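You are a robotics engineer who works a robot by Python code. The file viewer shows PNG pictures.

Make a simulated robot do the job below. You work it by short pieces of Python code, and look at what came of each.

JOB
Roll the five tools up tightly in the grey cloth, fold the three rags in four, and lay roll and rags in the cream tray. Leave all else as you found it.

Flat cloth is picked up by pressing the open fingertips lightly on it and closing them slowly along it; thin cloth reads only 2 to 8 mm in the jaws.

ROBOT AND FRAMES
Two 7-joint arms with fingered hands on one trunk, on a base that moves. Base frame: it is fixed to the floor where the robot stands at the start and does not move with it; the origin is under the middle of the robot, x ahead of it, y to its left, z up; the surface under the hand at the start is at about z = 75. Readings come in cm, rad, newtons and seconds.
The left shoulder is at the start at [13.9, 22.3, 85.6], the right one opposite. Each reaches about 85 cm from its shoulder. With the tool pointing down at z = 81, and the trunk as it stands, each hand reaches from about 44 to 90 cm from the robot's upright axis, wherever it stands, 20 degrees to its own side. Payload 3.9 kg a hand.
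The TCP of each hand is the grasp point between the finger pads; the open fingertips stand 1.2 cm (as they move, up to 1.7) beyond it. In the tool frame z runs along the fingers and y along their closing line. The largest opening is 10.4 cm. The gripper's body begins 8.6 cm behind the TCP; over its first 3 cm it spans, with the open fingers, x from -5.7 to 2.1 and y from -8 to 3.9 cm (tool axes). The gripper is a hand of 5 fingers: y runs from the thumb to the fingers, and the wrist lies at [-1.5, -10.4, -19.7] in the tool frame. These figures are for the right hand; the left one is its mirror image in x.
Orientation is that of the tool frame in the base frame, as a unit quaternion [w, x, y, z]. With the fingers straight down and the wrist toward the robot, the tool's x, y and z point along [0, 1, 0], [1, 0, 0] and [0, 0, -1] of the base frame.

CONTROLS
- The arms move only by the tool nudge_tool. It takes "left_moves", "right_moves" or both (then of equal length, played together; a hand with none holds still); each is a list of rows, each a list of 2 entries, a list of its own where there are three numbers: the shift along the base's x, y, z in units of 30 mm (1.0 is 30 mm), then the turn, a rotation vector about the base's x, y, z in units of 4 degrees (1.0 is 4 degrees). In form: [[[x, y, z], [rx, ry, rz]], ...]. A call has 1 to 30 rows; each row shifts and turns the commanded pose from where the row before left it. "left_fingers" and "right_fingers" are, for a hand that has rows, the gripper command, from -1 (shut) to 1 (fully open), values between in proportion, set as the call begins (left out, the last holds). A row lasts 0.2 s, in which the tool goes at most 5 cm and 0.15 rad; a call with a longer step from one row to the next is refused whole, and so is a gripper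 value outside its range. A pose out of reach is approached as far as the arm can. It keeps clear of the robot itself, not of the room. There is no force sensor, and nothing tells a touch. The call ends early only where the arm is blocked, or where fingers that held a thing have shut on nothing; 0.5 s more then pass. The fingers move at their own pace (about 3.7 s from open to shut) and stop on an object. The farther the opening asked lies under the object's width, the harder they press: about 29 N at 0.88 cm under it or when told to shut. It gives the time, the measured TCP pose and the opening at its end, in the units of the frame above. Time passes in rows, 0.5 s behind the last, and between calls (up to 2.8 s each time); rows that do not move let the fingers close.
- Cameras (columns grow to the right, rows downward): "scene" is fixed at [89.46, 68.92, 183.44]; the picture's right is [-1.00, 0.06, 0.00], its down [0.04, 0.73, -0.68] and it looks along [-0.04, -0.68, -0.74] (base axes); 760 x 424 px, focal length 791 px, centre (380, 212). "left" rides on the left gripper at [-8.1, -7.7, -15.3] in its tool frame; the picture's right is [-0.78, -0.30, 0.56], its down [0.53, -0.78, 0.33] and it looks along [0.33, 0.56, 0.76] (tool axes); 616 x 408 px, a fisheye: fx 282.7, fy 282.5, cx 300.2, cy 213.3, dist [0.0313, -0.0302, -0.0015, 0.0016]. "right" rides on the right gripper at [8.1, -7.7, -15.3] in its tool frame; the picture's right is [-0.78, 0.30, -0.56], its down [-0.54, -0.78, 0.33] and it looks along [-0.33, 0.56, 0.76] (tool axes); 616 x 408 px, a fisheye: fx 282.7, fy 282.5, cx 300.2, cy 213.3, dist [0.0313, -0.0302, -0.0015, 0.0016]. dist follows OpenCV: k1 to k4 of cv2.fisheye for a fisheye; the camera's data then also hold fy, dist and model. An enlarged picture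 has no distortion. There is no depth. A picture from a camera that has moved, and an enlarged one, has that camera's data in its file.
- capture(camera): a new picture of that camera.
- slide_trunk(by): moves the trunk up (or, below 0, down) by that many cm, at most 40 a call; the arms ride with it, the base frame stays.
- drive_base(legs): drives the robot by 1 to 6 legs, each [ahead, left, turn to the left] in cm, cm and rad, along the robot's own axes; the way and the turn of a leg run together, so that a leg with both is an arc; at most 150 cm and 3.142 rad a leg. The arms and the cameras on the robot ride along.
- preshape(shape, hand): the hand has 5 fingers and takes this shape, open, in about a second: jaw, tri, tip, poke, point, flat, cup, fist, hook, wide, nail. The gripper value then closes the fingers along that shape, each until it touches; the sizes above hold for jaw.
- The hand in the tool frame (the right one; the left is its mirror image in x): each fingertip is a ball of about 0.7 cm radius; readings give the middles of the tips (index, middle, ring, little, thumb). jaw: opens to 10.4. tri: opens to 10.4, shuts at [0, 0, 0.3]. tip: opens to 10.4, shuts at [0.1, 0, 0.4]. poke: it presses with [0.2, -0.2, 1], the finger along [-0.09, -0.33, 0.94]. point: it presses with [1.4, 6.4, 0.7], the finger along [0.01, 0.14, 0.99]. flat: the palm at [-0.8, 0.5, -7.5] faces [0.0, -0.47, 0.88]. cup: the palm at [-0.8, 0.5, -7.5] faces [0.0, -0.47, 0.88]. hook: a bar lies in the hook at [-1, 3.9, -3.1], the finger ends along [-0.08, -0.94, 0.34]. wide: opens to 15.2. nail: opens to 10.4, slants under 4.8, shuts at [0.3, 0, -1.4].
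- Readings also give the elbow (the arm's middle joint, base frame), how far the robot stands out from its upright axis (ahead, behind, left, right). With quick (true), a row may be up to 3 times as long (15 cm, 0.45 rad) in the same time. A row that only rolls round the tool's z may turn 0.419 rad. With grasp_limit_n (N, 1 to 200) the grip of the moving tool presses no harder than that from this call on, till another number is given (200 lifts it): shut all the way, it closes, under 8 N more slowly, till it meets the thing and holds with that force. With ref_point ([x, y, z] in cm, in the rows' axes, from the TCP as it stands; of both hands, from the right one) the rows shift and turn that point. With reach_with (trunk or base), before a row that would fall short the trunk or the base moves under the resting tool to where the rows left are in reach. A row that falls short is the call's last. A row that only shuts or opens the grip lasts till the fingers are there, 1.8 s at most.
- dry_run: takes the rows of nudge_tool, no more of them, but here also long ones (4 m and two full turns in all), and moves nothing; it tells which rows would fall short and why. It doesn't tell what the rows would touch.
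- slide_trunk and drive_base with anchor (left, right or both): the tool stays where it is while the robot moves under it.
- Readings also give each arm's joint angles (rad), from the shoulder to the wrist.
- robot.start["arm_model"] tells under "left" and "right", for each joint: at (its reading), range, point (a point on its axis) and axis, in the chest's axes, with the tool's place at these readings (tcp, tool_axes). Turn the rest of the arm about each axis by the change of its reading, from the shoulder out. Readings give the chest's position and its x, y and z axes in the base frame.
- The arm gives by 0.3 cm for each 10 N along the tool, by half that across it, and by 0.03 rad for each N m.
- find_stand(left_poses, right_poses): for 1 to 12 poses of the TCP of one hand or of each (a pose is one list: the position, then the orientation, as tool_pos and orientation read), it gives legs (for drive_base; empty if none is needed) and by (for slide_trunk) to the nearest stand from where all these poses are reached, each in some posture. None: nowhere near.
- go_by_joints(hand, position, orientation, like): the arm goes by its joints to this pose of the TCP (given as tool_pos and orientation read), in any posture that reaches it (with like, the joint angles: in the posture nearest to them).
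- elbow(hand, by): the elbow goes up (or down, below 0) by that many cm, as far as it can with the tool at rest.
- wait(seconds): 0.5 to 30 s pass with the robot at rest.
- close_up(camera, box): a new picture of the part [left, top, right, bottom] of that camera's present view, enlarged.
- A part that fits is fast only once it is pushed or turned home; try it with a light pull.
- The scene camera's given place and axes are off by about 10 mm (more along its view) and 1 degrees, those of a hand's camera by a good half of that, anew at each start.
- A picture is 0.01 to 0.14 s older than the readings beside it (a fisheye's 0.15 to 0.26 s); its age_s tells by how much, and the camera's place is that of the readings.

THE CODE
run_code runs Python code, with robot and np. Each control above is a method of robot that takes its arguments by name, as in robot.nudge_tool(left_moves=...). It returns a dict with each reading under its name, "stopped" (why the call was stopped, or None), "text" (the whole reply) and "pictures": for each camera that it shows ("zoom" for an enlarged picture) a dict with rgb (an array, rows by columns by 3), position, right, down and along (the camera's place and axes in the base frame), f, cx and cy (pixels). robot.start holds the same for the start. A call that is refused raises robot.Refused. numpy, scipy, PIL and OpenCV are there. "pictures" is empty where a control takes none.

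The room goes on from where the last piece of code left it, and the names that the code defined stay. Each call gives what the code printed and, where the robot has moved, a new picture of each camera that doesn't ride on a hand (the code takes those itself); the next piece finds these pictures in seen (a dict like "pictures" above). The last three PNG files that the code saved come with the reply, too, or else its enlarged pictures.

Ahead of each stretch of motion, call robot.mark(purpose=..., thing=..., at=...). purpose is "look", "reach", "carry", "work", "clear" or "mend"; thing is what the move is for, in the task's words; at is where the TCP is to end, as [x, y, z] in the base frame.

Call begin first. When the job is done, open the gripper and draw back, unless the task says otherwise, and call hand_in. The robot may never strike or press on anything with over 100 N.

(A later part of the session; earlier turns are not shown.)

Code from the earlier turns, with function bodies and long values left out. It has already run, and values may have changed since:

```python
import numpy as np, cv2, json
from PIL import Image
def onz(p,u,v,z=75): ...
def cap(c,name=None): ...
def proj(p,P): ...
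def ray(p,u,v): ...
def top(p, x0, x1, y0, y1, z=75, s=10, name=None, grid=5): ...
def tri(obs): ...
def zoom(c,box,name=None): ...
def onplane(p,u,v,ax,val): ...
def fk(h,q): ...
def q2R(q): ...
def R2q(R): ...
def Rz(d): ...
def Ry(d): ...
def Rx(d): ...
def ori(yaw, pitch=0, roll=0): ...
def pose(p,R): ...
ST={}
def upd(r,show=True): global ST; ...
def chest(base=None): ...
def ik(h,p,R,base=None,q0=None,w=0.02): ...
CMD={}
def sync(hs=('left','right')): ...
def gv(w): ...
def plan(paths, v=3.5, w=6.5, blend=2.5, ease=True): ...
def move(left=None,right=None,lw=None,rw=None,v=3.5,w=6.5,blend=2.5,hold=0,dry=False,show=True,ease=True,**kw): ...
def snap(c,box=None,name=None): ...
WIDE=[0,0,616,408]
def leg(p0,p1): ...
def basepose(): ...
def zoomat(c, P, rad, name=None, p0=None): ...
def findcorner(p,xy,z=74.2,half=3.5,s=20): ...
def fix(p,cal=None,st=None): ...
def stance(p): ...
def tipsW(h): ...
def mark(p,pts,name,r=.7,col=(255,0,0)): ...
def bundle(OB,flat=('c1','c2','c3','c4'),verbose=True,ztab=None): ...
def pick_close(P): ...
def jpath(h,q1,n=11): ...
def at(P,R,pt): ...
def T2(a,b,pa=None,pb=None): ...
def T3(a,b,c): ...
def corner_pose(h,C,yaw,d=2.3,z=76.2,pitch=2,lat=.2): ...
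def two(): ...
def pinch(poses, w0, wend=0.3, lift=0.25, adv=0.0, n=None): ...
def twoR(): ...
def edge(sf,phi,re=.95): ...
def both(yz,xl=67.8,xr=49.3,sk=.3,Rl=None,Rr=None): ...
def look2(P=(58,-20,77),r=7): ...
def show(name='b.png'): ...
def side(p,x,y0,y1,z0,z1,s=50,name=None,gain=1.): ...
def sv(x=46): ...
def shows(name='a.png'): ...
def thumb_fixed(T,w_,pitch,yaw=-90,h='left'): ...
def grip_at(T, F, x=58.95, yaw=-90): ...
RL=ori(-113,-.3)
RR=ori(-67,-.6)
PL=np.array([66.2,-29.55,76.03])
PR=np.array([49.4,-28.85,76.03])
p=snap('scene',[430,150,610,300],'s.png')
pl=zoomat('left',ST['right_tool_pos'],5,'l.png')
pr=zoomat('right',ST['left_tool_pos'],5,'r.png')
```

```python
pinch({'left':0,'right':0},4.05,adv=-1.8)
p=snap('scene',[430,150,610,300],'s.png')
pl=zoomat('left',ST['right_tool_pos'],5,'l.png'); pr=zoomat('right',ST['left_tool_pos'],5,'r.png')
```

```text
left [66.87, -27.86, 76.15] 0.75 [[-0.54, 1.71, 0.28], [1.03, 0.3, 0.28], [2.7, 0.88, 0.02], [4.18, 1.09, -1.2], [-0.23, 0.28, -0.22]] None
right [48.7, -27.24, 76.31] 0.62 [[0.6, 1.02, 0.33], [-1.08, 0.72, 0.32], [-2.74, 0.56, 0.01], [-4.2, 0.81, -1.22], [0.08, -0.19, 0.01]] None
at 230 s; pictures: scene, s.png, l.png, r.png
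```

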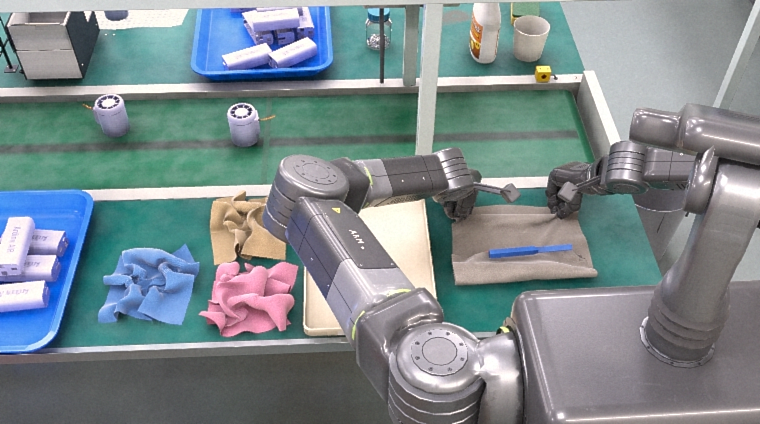

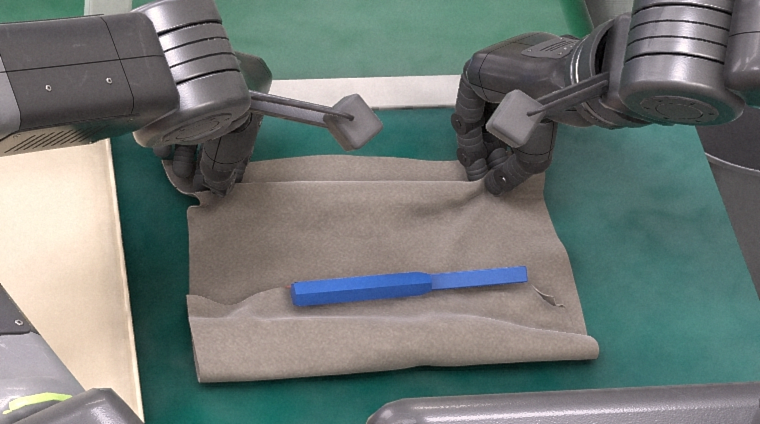

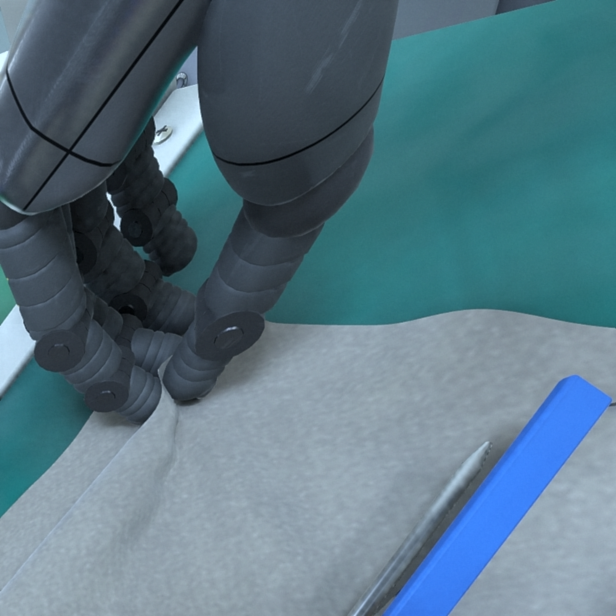

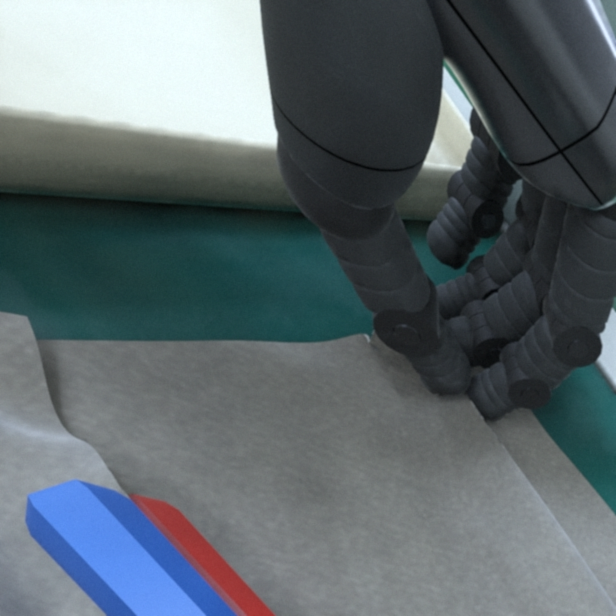

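```python
xl,xr=66.95,48.6
robot.mark(purpose='work',thing='grey cloth',at=[xl+.2,-24.6,80.8])
move(left=[(np.array([xl+.1,-27.0,78.3]),None),(np.array([xl+.2,-24.6,80.8]),None)],right=[(np.array([xr-.1,-26.4,78.3]),None),(np.array([xr-.2,-24.2,80.6]),None)],v=1.1)
p=snap('scene',[430,150,610,300],'s.png')
pl=zoomat('left',ST['right_tool_pos'],8,'l.png'); pr=zoomat('right',ST['left_tool_pos'],8,'r.png')
```

```text
t 232.2 left [67.13, -24.56, 80.65] err [-0.02  0.04 -0.15] [-0.1  0.1  0. ] w 0.28 q [ 1.7  0.6 -2.   1.7  1.  -0.8  1. ] el [96.6, -0.7, 111.8]
t 232.2 right [48.4, -24.2, 80.64] err [0.   0.   0.04] [ 0.  -0.2 -0. ] w 0.04 q [ 1.7  0.6 -2.   1.7  1.  -0.7  1. ] el [19.3, -0.1, 112.1]
at 232 s; pictures: scene, s.png, l.png, r.png
```

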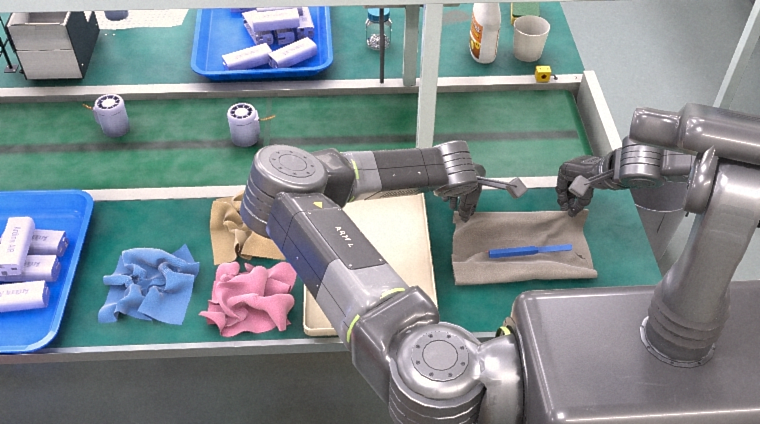

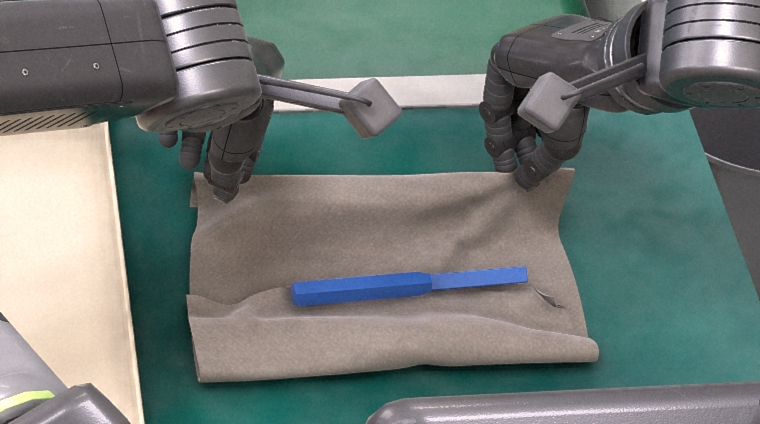

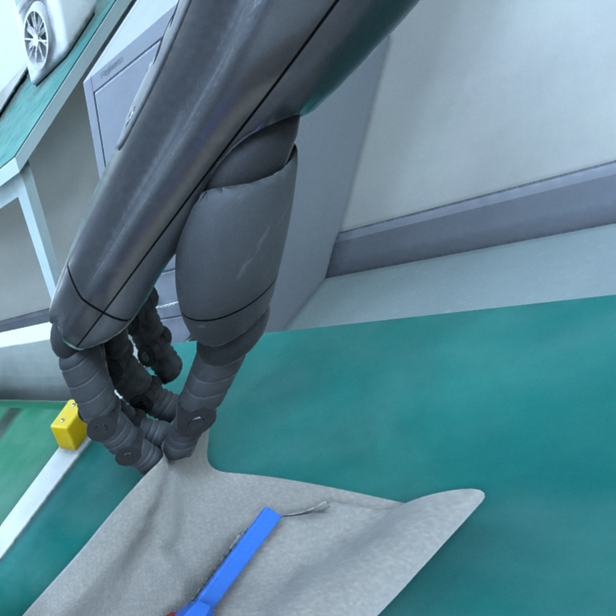

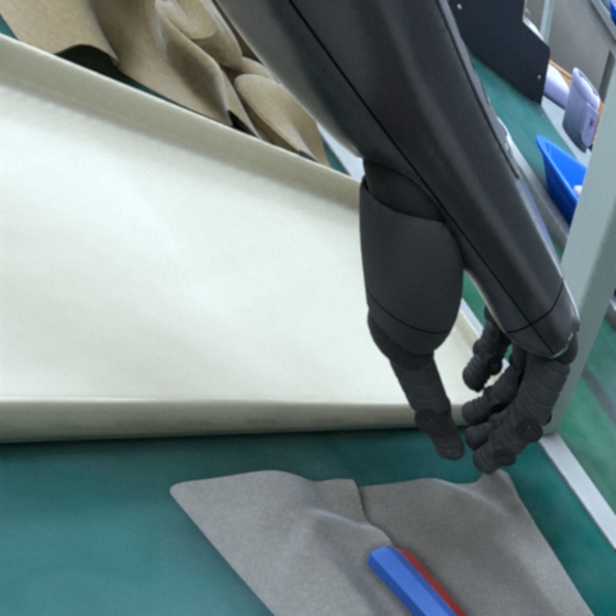

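```python
pa=zoomat('left',[66,-26,76],7,'l.png'); pb=zoomat('right',[66,-26,76.5],5.5,'r.png')
pc=snap('scene',[440,195,500,250],'s.png')
```

```text
at 232 s; pictures: l.png, r.png, s.png
```

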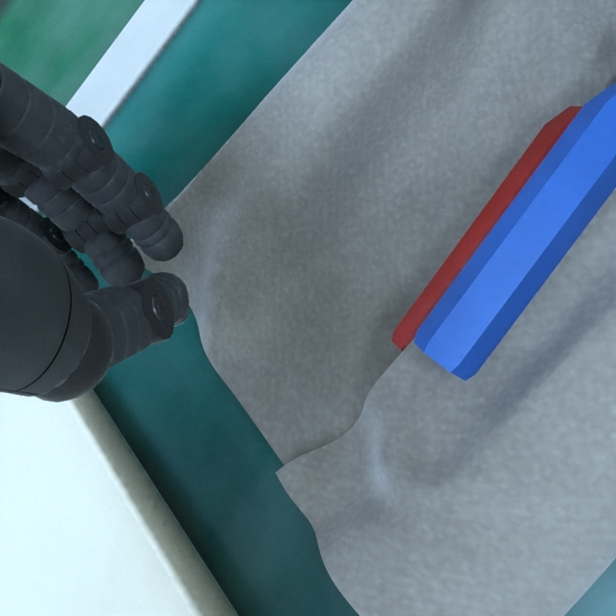

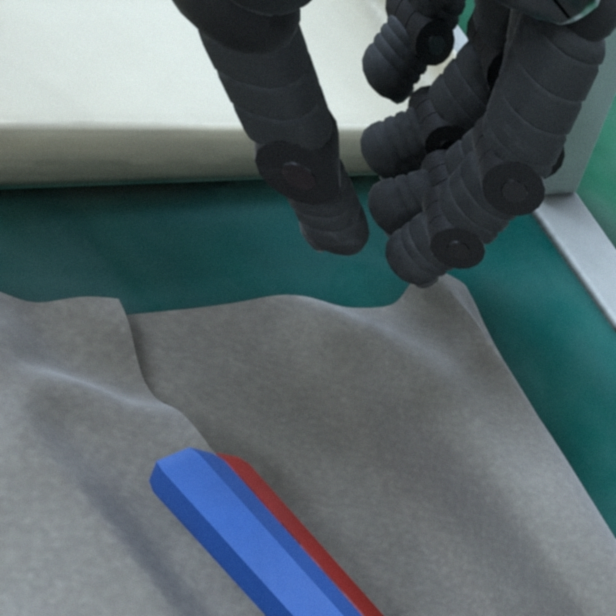

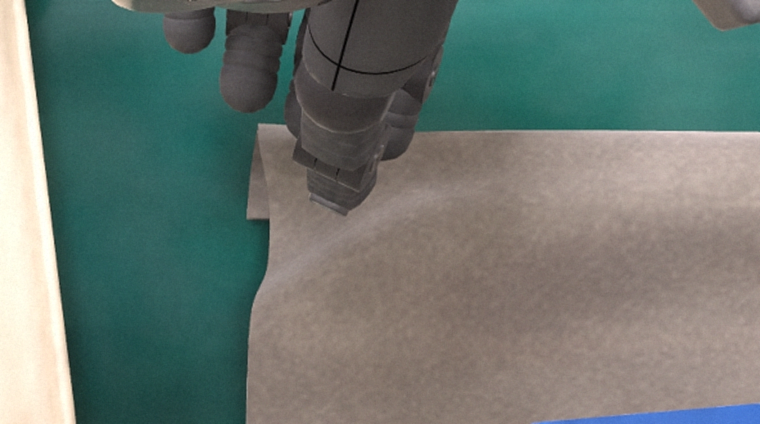

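```python
print(tri([(fix(pc),259,125),(fix(pb),448,277)]))
print('hem corner',onz(fix(pc),247,218,75.05))
# ridge line: intersect planes
def plane(p,a,b):
    n=np.cross(ray(p,*a),ray(p,*b)); n/=np.linalg.norm(n); return n,np.array(p['position'])
def hit(p,u,v,pl):
    d=ray(p,u,v); o=np.array(p['position']); return o+d*((pl[1]-o)@pl[0])/(d@pl[0])
PLN=plane(fix(pc),(420,130),(758,133))
for uv in[(470,298),(500,355),(560,455),(612,528)]: print('r',hit(fix(pb),*uv,PLN).round(2))
for uv in[(170,206),(230,135),(290,68),(350,2)]: print('l',hit(fix(pa),*uv,PLN).round(2))
```

```text
(array([ 68.51563102, -29.03824727,  76.11491289]), [0.04, 0.04])
hem corner [ 68.98369316 -27.08332627  75.05      ]
r [ 68.7  -30.5   74.48]
r [ 65.11 -28.72  76.14]
r [ 60.36 -27.25  77.37]
r [ 57.42 -27.51  76.86]
l [ 65.99 -28.16  76.8 ]
l [ 62.46 -27.97  76.75]
l [ 59.27 -27.23  77.31]
l [ 56.46 -26.44  77.95]
at 232 s; pictures: none, as the robot has not moved
```

```python
pa=zoomat('left',[58,-16,76.5],7,'l.png'); pb=zoomat('right',[58,-16,76.5],7,'r.png')
def sweep(pa,pb,x0,x1,y0,y1,zs,s=16,win=(21,9)):
    A,B=fix(pa),fix(pb); sc=[]
    def g(im):
        a=cv2.cvtColor(im,cv2.COLOR_RGB2GRAY).astype(np.float32)
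        return cv2.GaussianBlur(a,(0,0),.9)-cv2.GaussianBlur(a,(0,0),4)
    for z in zs:
        a=g(top(A,x0,x1,y0,y1,z,s,None,0)); b=g(top(B,x0,x1,y0,y1,z,s,None,0))
        best=None
        for dy in(-2,-1,0,1,2):
            b2=np.roll(b,dy,0)
            n=cv2.blur(a*b2,win)/np.sqrt(cv2.blur(a*a,win)*cv2.blur(b2*b2,win)+1e-3)
            best=n if best is None else np.maximum(best,n)
        sc.append(best)
    return np.array(sc)
zs=np.arange(74.4,79.5,.08)
S=sweep(pa,pb,52,66,-22,-10,zs)
ims=[]
for xc in(63,60,57,54):
    c=int((66-xc)*16); sl=S[:,:,c-14:c+14].mean(2)[::-1]
    im=cv2.resize(np.clip(sl*400,0,255).astype(np.uint8),(12*40,int(len(zs)*.08*40)),interpolation=cv2.INTER_LINEAR); im=cv2.cvtColor(im,cv2.COLOR_GRAY2RGB)
    for y in range(-21,-10): cv2.putText(im,str(y),((y+22)*40-14,12),0,.35,(255,255,0),1); cv2.line(im,((y+22)*40,14),((y+22)*40,20),(255,255,0),1)
    for z in range(75,80): r_=int((zs[-1]+.04-z)*40); cv2.putText(im,str(z),(0,r_+4),0,.35,(0,255,255),1); cv2.line(im,(18,r_),(480,r_),(0,90,90),1)
    cv2.putText(im,'x=%d'%xc,(400,40),0,.5,(255,0,0),1); ims.append(im)
Image.fromarray(np.vstack([np.hstack(ims[:2]),np.hstack(ims[2:])])).save('s.png')
```

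```text
at 232 s; pictures: l.png, r.png, s.png
```

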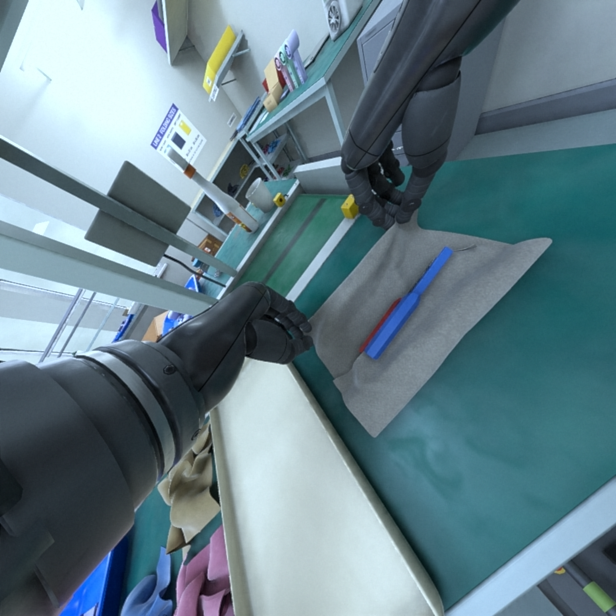

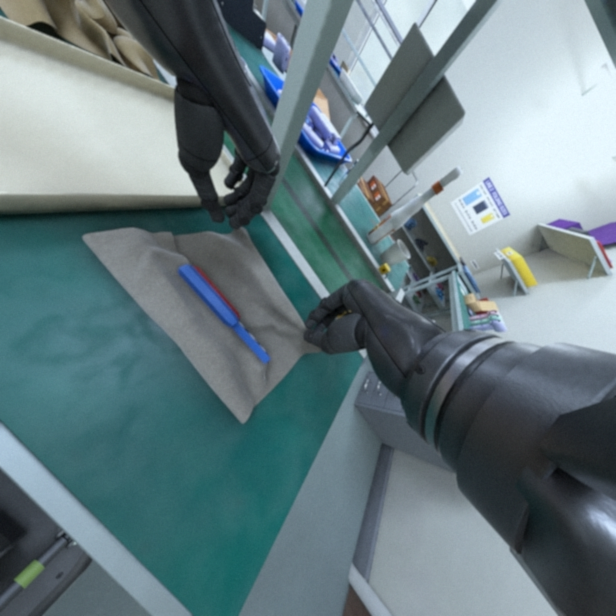

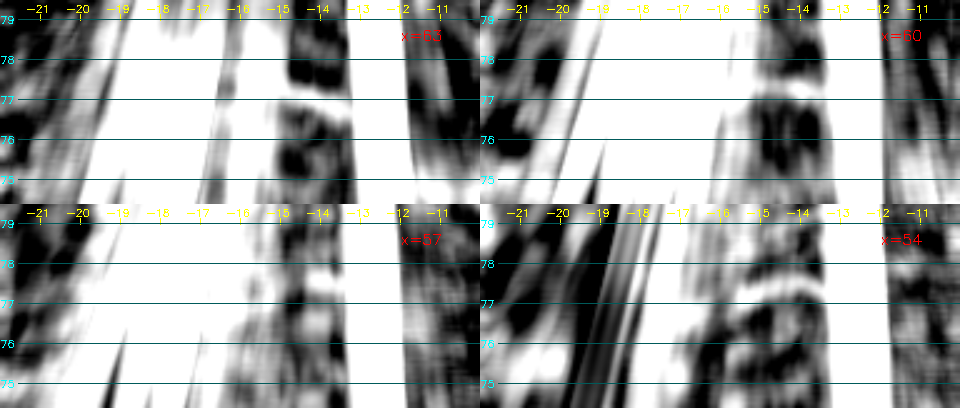

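```python
RL=ori(-113,.5)
PL=np.array([66.3,-28.2,76.2])
robot.mark(purpose='mend',thing='grey cloth',at=PL.tolist())
move(left=[(PL+[0,0,2.2],RL),(PL,RL)],lw=3.3,v=.8,hold=1,blend=1)
print(tipsW('left').round(2))
pb=zoomat('right',[66,-27,76.],5,'r0.png')
pinch({'left':0},3.3,wend=.2,lift=.15,adv=-.7)
pb=zoomat('right',[66,-27,76.],5,'r.png'); pc=snap('scene',[440,185,520,250],'s.png')
```

```text
t 235.0 left [66.19, -28.19, 76.27] err [-0.11  0.01  0.07] [-0.  -0.2  0. ] w 3.04 q [ 1.6  0.5 -2.   1.4  1.  -0.6  1. ] el [93.3, -2.1, 109.1]
[[ 64.72 -30.12  75.96]
 [ 66.28 -30.75  75.95]
 [ 67.74 -31.43  76.29]
 [ 69.05 -32.3   77.43]
 [ 67.21 -25.82  75.91]]
left [66.52, -27.59, 76.31] 0.0 [[-0.71, 0.28, 0.42], [1.12, 0.1, 0.31], [2.7, 0.1, 0.04], [4.37, 0.27, -1.2], [-0.02, -0.99, 0.4]] None
at 237 s; pictures: scene, r0.png, r.png, s.png
```

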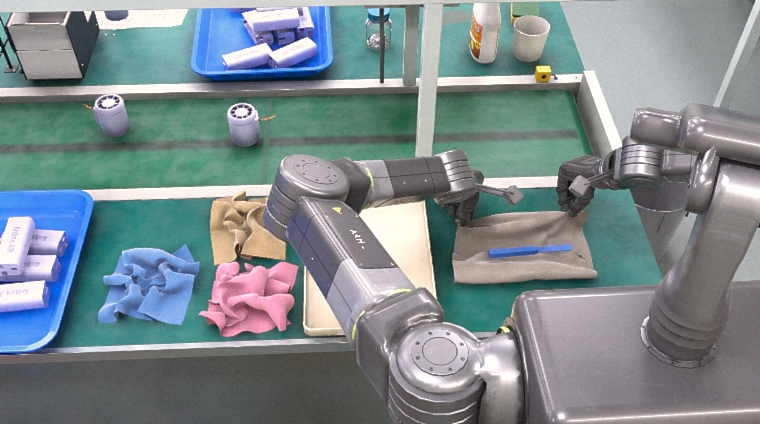

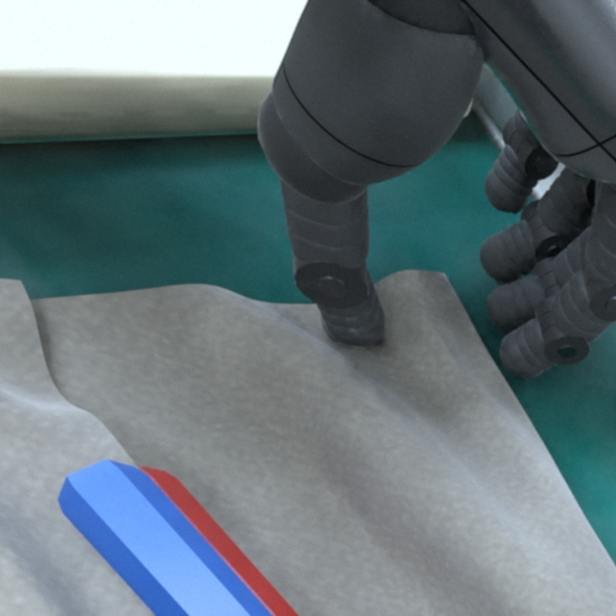

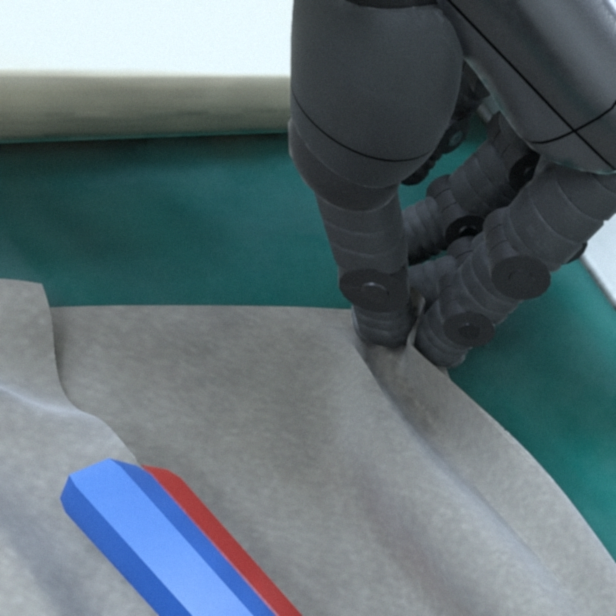

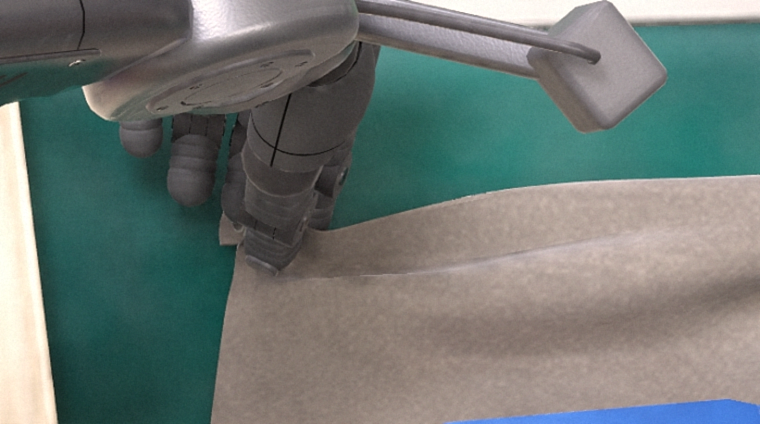

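```python
robot.mark(purpose='work',thing='grey cloth',at=[66.9,-24.2,80.4])
move(left=[(np.array([66.7,-26.5,78.3]),None),(np.array([66.9,-24.2,80.4]),None)],v=.9)
pb=zoomat('right',[66,-24,78.],6,'r.png'); pc=snap('scene',[430,160,610,300],'s.png')
```

```text
t 238.7 left [66.85, -24.18, 80.24] err [-0.05  0.02 -0.16] [-0.1 -0.2  0.2] w 0.0 q [ 1.6  0.6 -1.9  1.7  0.9 -0.8  1.1] el [96.7, -0.6, 111.1]
at 239 s; pictures: scene, r.png, s.png
```

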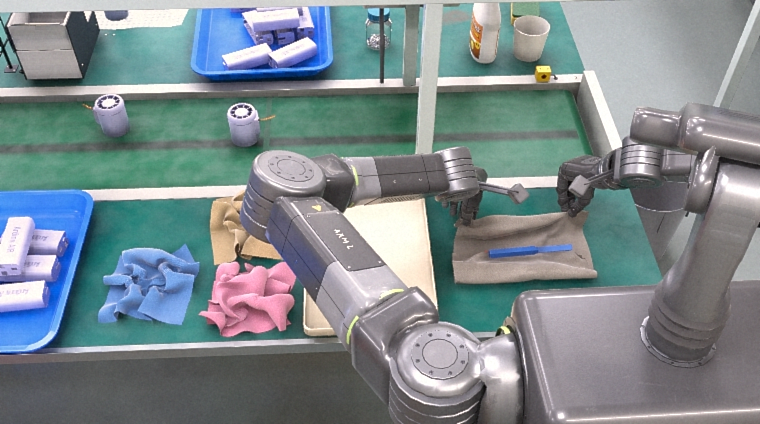

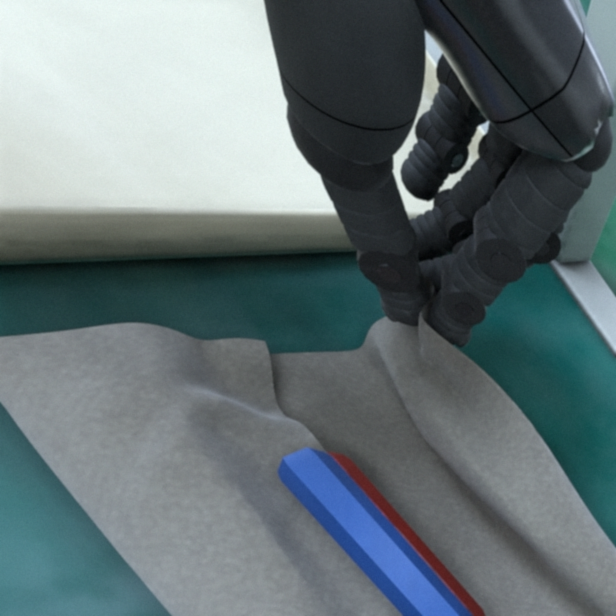

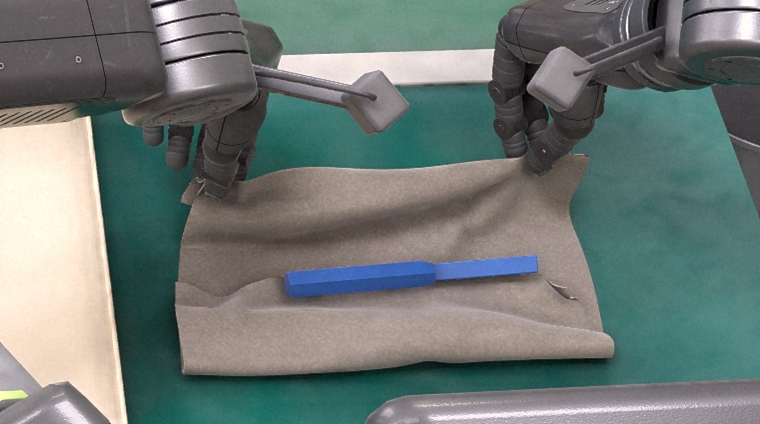

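```python
xl,xr=67.2,48.2
robot.mark(purpose='work',thing='grey cloth',at=[xl,-17.5,82.4])
move(left=[(np.array([xl,-21.2,82.4]),None),(np.array([xl,-17.5,82.4]),None)],right=[(np.array([xr,-21.2,82.4]),None),(np.array([xr,-17.5,82.3]),None)],v=1.0)
pc=snap('scene',[430,160,610,300],'s.png')
pl=zoomat('left',[55,-19,78],7,'l.png'); pr=zoomat('right',[61,-19,78],7,'r.png')
```

```text
t 241.0 left [67.17, -17.51, 82.26] err [-0.03 -0.01 -0.14] [-0.1 -0.2  0.2] w 0.0 q [ 1.7  0.7 -1.9  2.   0.8 -0.9  1.2] el [99.6, 1.3, 112.0]
t 241.0 right [48.2, -17.55, 82.38] err [ 0.   -0.05  0.08] [ 0.  -0.2 -0. ] w 0.0 q [ 1.7  0.7 -2.   2.   0.8 -0.9  1.2] el [16.3, 1.9, 112.9]
at 241 s; pictures: scene, s.png, l.png, r.png
```

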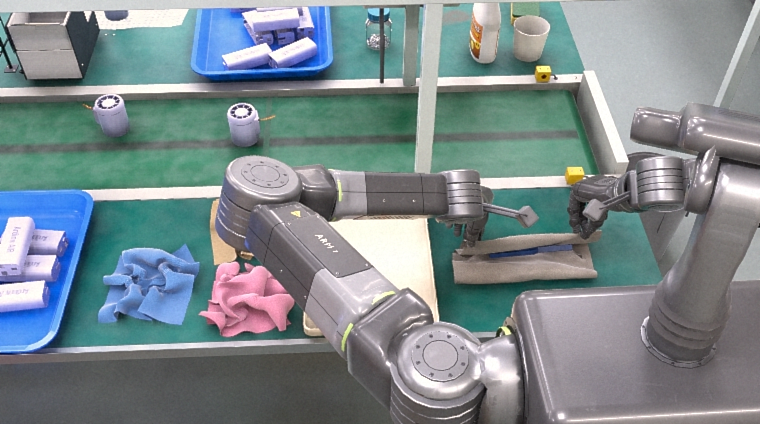

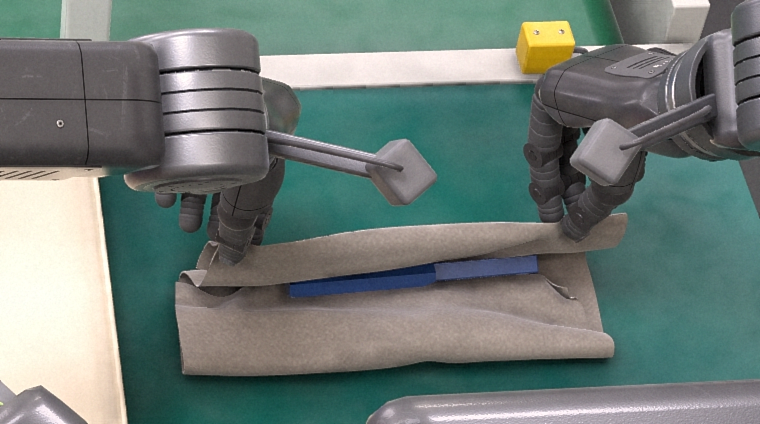

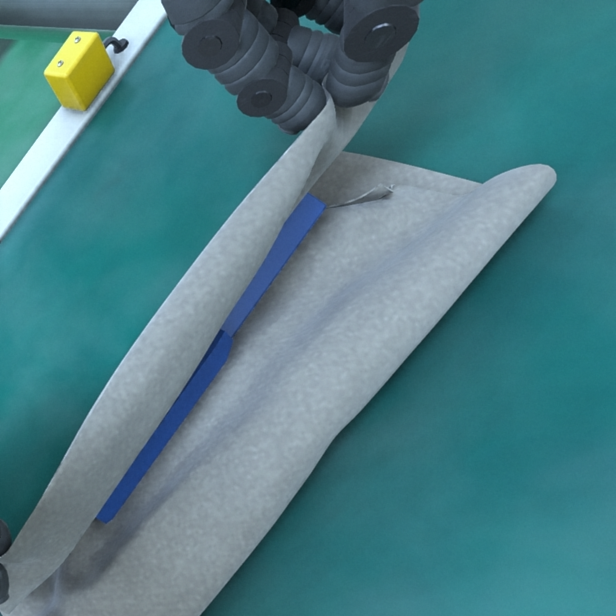

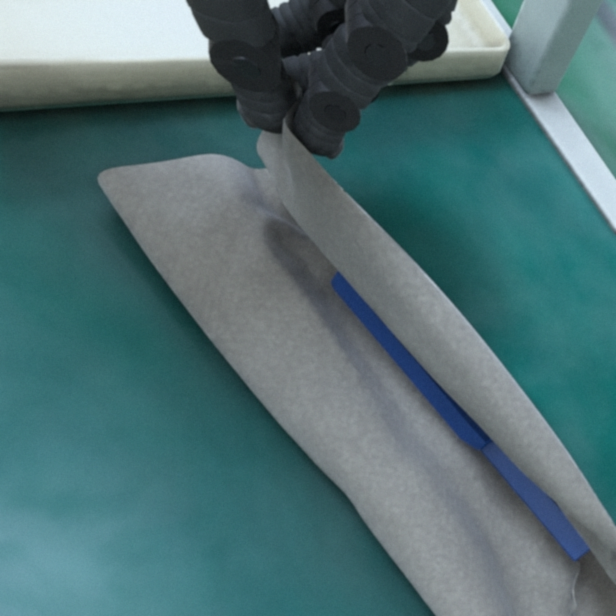

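```python
robot.mark(purpose='work',thing='grey cloth',at=[xl,-13.2,80.0])
move(left=[(np.array([xl,-15.0,81.4]),None),(np.array([xl,-13.2,80.0]),None)],right=[(np.array([xr,-15.0,81.3]),None),(np.array([xr,-13.2,79.9]),None)],v=.9)
pc=snap('scene',[430,180,610,300],'s.png')
pl=zoomat('left',[55,-16,78],7,'l.png'); pr=zoomat('right',[61,-16,78],7,'r.png')
```

```text
t 243.2 left [67.14, -13.22, 79.84] err [-0.06 -0.02 -0.16] [-0.1 -0.2  0.2] w 0.0 q [ 1.6  0.7 -2.   2.1  0.6 -1.   1.4] el [100.4, 1.9, 110.2]
t 243.2 right [48.16, -13.2, 79.96] err [-0.04  0.    0.06] [ 0.  -0.2 -0. ] w 0.0 q [ 1.6  0.7 -2.   2.1  0.7 -0.9  1.3] el [15.3, 2.7, 110.8]
at 243 s; pictures: scene, s.png, l.png, r.png
```

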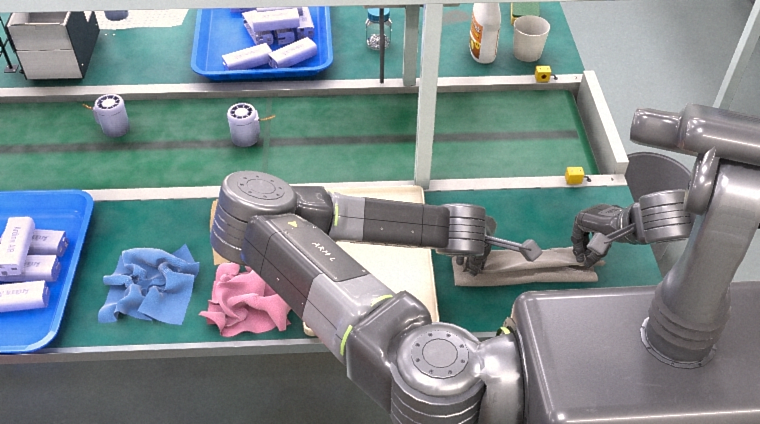

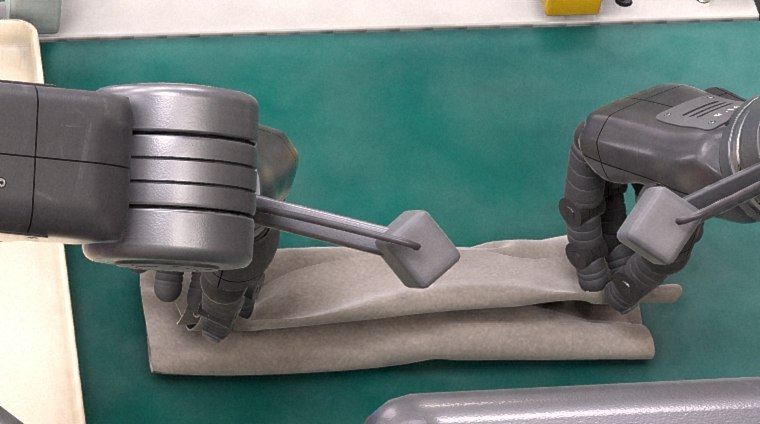

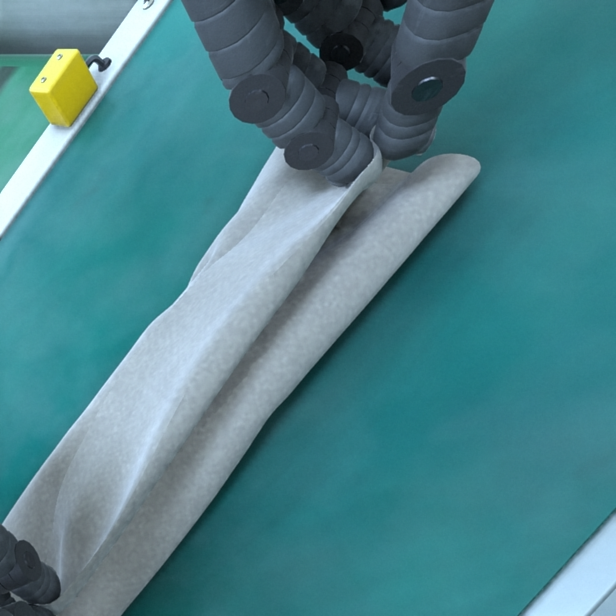

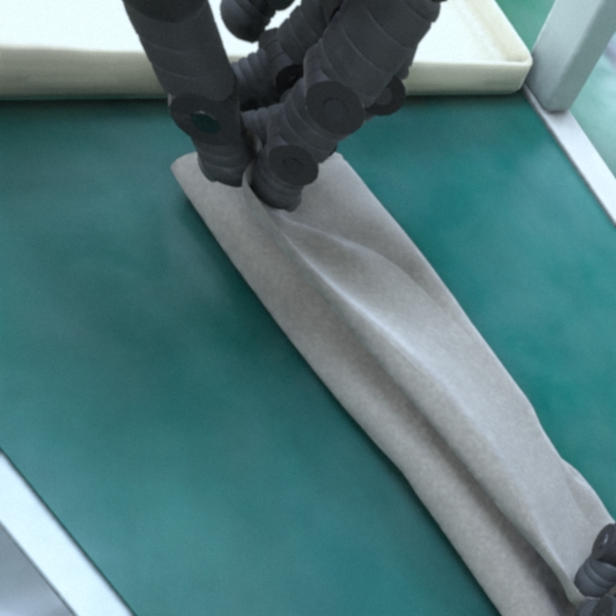

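```python
a=top(fix(pc),42,74,-25,-7,76.5,24,None,grid=2); 
plw=snap('left',WIDE); prw=snap('right',WIDE)
b=top(fix(pl),42,74,-25,-7,76.5,24,None,grid=2); c=top(fix(pr),42,74,-25,-7,76.5,24,None,grid=2)
Image.fromarray(np.vstack([a,b,c])).save('t.png')
```

```text
at 243 s; pictures: t.png
```

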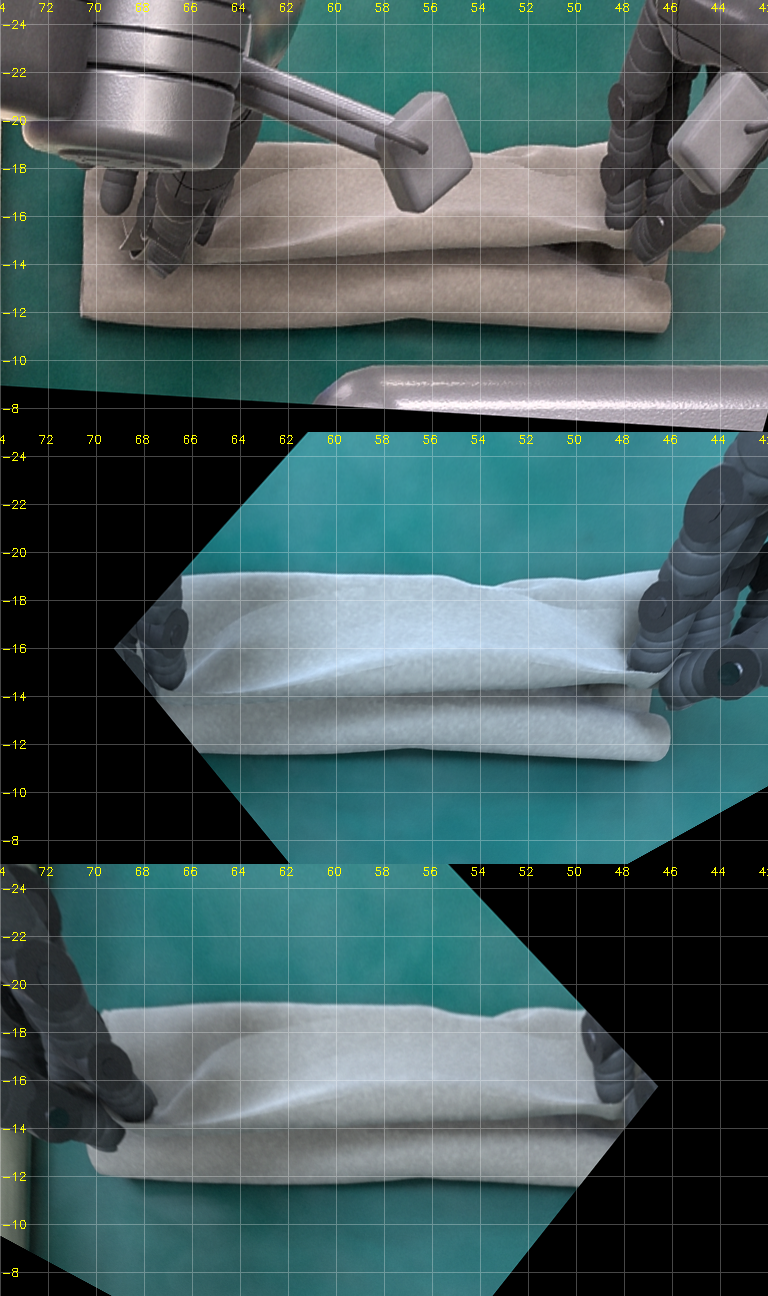

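```python
def look3(x0=42,x1=74,y0=-23,y1=-5,z=76.5,yc=-14,name='t.png'):
    pc=snap('scene',[430,190,610,310]); pl=zoomat('left',[55,yc,78],7,'l.png'); pr=zoomat('right',[61,yc,78],7,'r.png')
    Image.fromarray(np.vstack([top(fix(q),x0,x1,y0,y1,z,24,None,grid=2) for q in(pc,pl,pr)])).save(name); return pc,pl,pr
robot.mark(purpose='work',thing='grey cloth',at=[xl,-11.0,78.6])
move(left=[(np.array([xl,-11.0,78.6]),None)],right=[(np.array([xr,-10.8,78.5]),None)],v=.6)
pc,pl,pr=look3()
```

```text
t 244.9 left [67.18, -11.0, 78.47] err [-0.02  0.   -0.13] [-0.1 -0.2  0.2] w 0.0 q [ 1.6  0.7 -2.   2.1  0.6 -1.   1.4] el [100.7, 2.3, 108.9]
t 244.9 right [48.19, -10.83, 78.61] err [-0.01 -0.03  0.11] [ 0.  -0.2 -0. ] w 0.0 q [ 1.6  0.7 -2.   2.1  0.6 -1.   1.4] el [15.0, 2.99, 109.8]
at 245 s; pictures: scene, l.png, r.png, t.png
```

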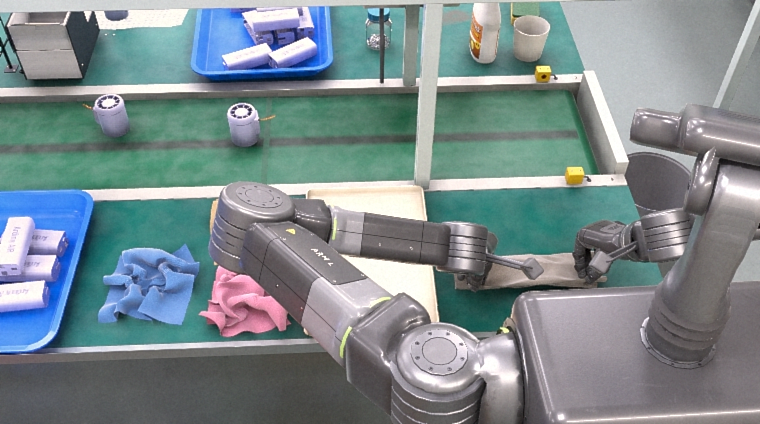

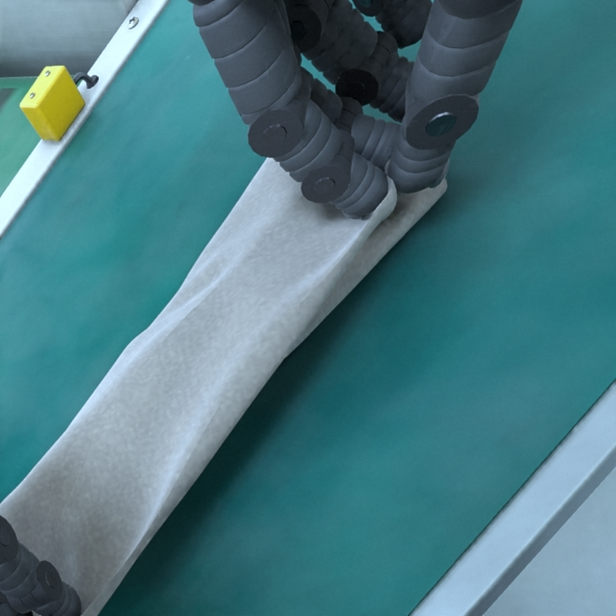

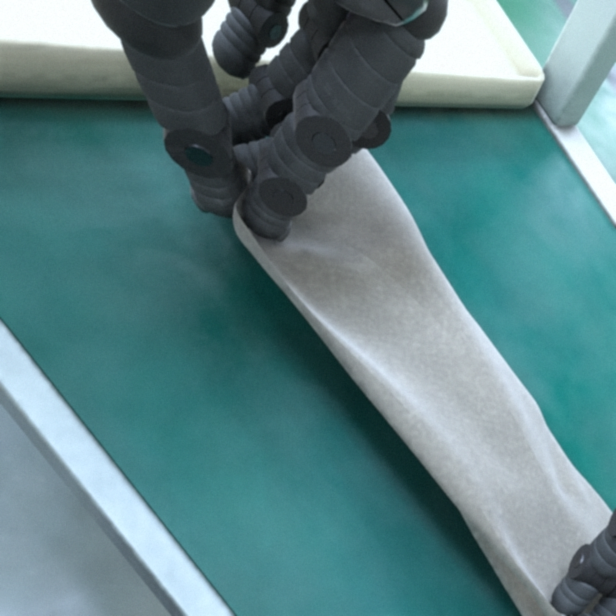

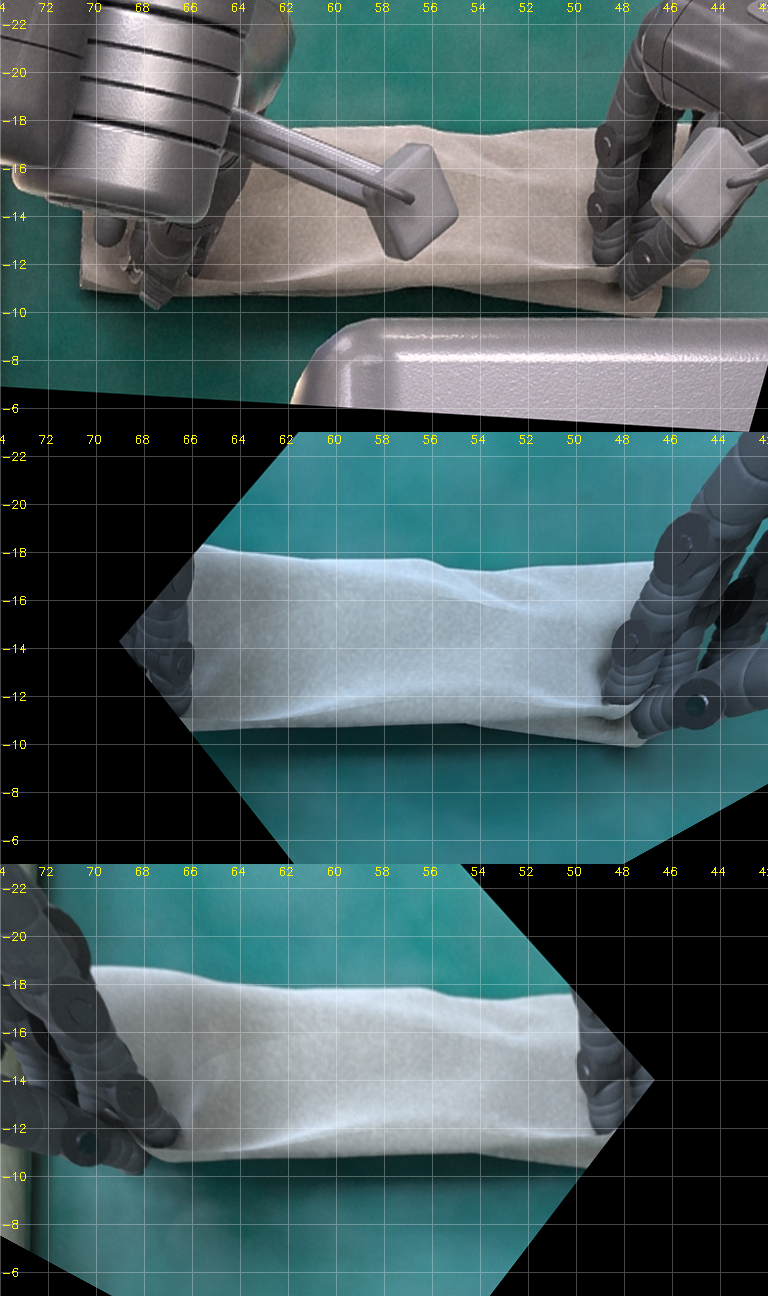

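```python
def enh(p,name,lo=2,hi=99.5):
    a=cv2.cvtColor(p['rgb'],cv2.COLOR_RGB2GRAY); a=cv2.GaussianBlur(a,(0,0),1.2)
    a=cv2.createCLAHE(4,(4,4)).apply(a); Image.fromarray(a).save(name)
a=zoomat('left',[52,-14,78],4); enh(a,'l.png')
b=zoomat('right',[63,-14,78],4); enh(b,'r.png')
c=snap('scene',[545,245,615,300]); enh(c,'s.png')
```

```text
at 245 s; pictures: l.png, r.png, s.png
```

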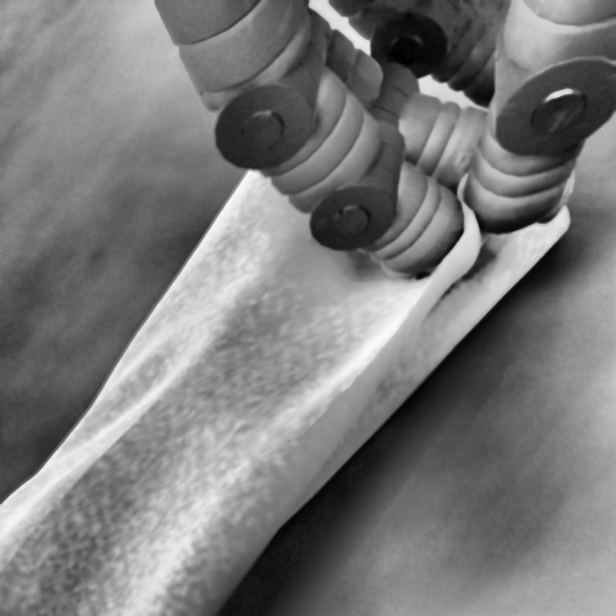

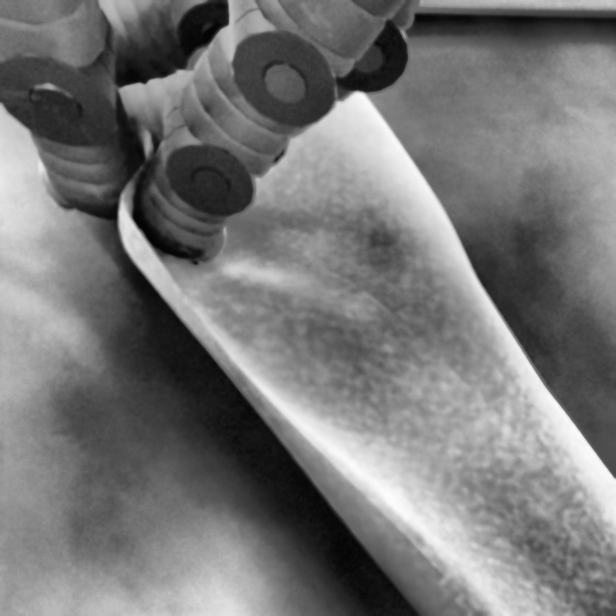

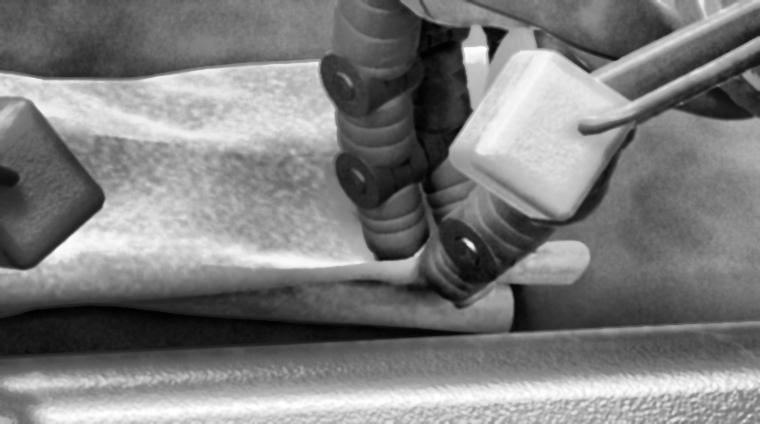

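```python
a=zoomat('left',[68,-14,77],4.5,'l.png')
b=zoomat('right',[47,-14,77],4.5,'r.png')
c=snap('scene',[445,245,515,300],'s.png')
```

```text
at 245 s; pictures: l.png, r.png, s.png
```

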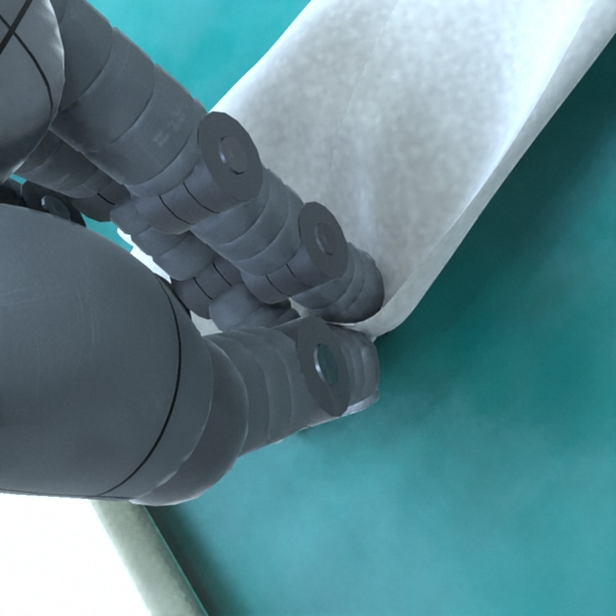

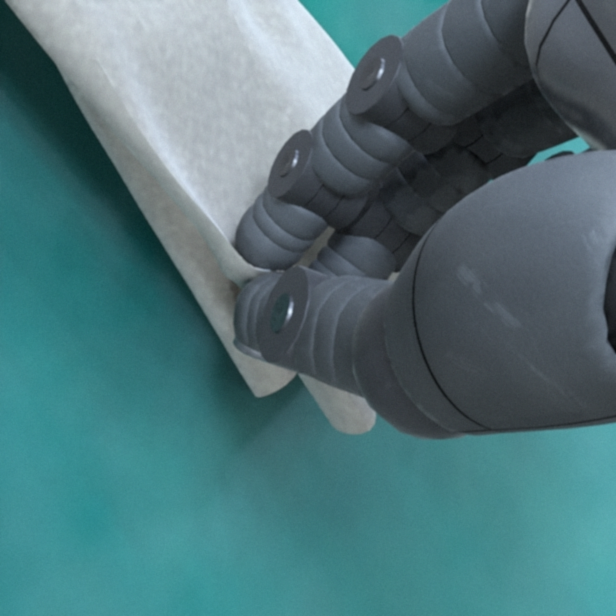

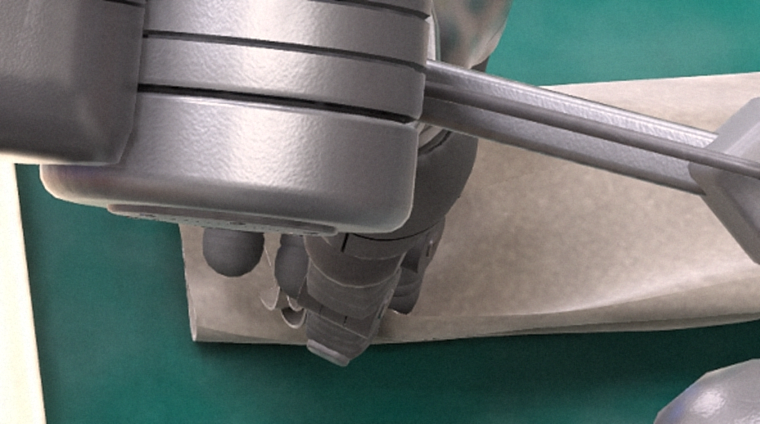

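```python
def profile(pa,pb,xs,y0,y1,name='s.png',hw=1.2,z0=74.5,z1=80.5,s=20):
    A,B=fix(pa),fix(pb); zs=np.arange(z0,z1,.06); ims=[]
    def g(im):
        a=cv2.cvtColor(im,cv2.COLOR_RGB2GRAY).astype(np.float32)
        a=cv2.GaussianBlur(a,(0,0),1.0)-cv2.GaussianBlur(a,(0,0),3.5)
        a=a-cv2.blur(a,(41,1))
        return a/np.sqrt(cv2.GaussianBlur(a*a,(0,0),4)+.05)
    for xc in xs:
        sl=[]
        for z in zs:
            a=g(top(A,xc-hw-1,xc+hw+1,y0,y1,z,s,None,0))[:,s:-s]; b=g(top(B,xc-hw-1,xc+hw+1,y0,y1,z,s,None,0))[:,s:-s]
            sl.append([cv2.GaussianBlur((a*np.roll(b,d,0)).mean(1)[:,None],(0,0),3)[:,0] for d in range(-5,6)])
        sl=np.array(sl); k=int(np.argmax(np.sort(sl.max(0),1)[:,-60:].sum(1))); sl=sl[:,max(0,k-1):k+2].max(1)[::-1]
        W=int((y1-y0)*40); im=cv2.resize(np.clip(sl*420,0,255).astype(np.uint8),(W,int(len(zs)*.06*40))); im=cv2.cvtColor(im,cv2.COLOR_GRAY2RGB)
        for y in range(int(y0)+1,int(y1)): c=int((y-y0)*40); cv2.putText(im,str(y),(c-14,12),0,.35,(255,255,0),1); cv2.line(im,(c,14),(c,20),(255,255,0),1)
        for z in range(75,int(z1)+1): r_=int((zs[-1]+.03-z)*40); cv2.putText(im,str(z),(0,r_+4),0,.35,(0,255,255),1); cv2.line(im,(18,r_),(W,r_),(0,90,90),1)
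        cv2.putText(im,'x=%g d%d'%(xc,k-5),(W-110,40),0,.5,(255,0,0),1); ims.append(im)
    Image.fromarray(np.vstack([np.hstack(ims[i:i+2]) for i in range(0,len(ims),2)])).save(name)
pa=zoomat('left',[58,-14,77.5],4.8,'l.png'); pb=zoomat('right',[58,-14,77.5],4.8,'r.png')
profile(pa,pb,[62,59.5,57,54],-20,-8)
```

```text
at 245 s; pictures: l.png, r.png, s.png
```

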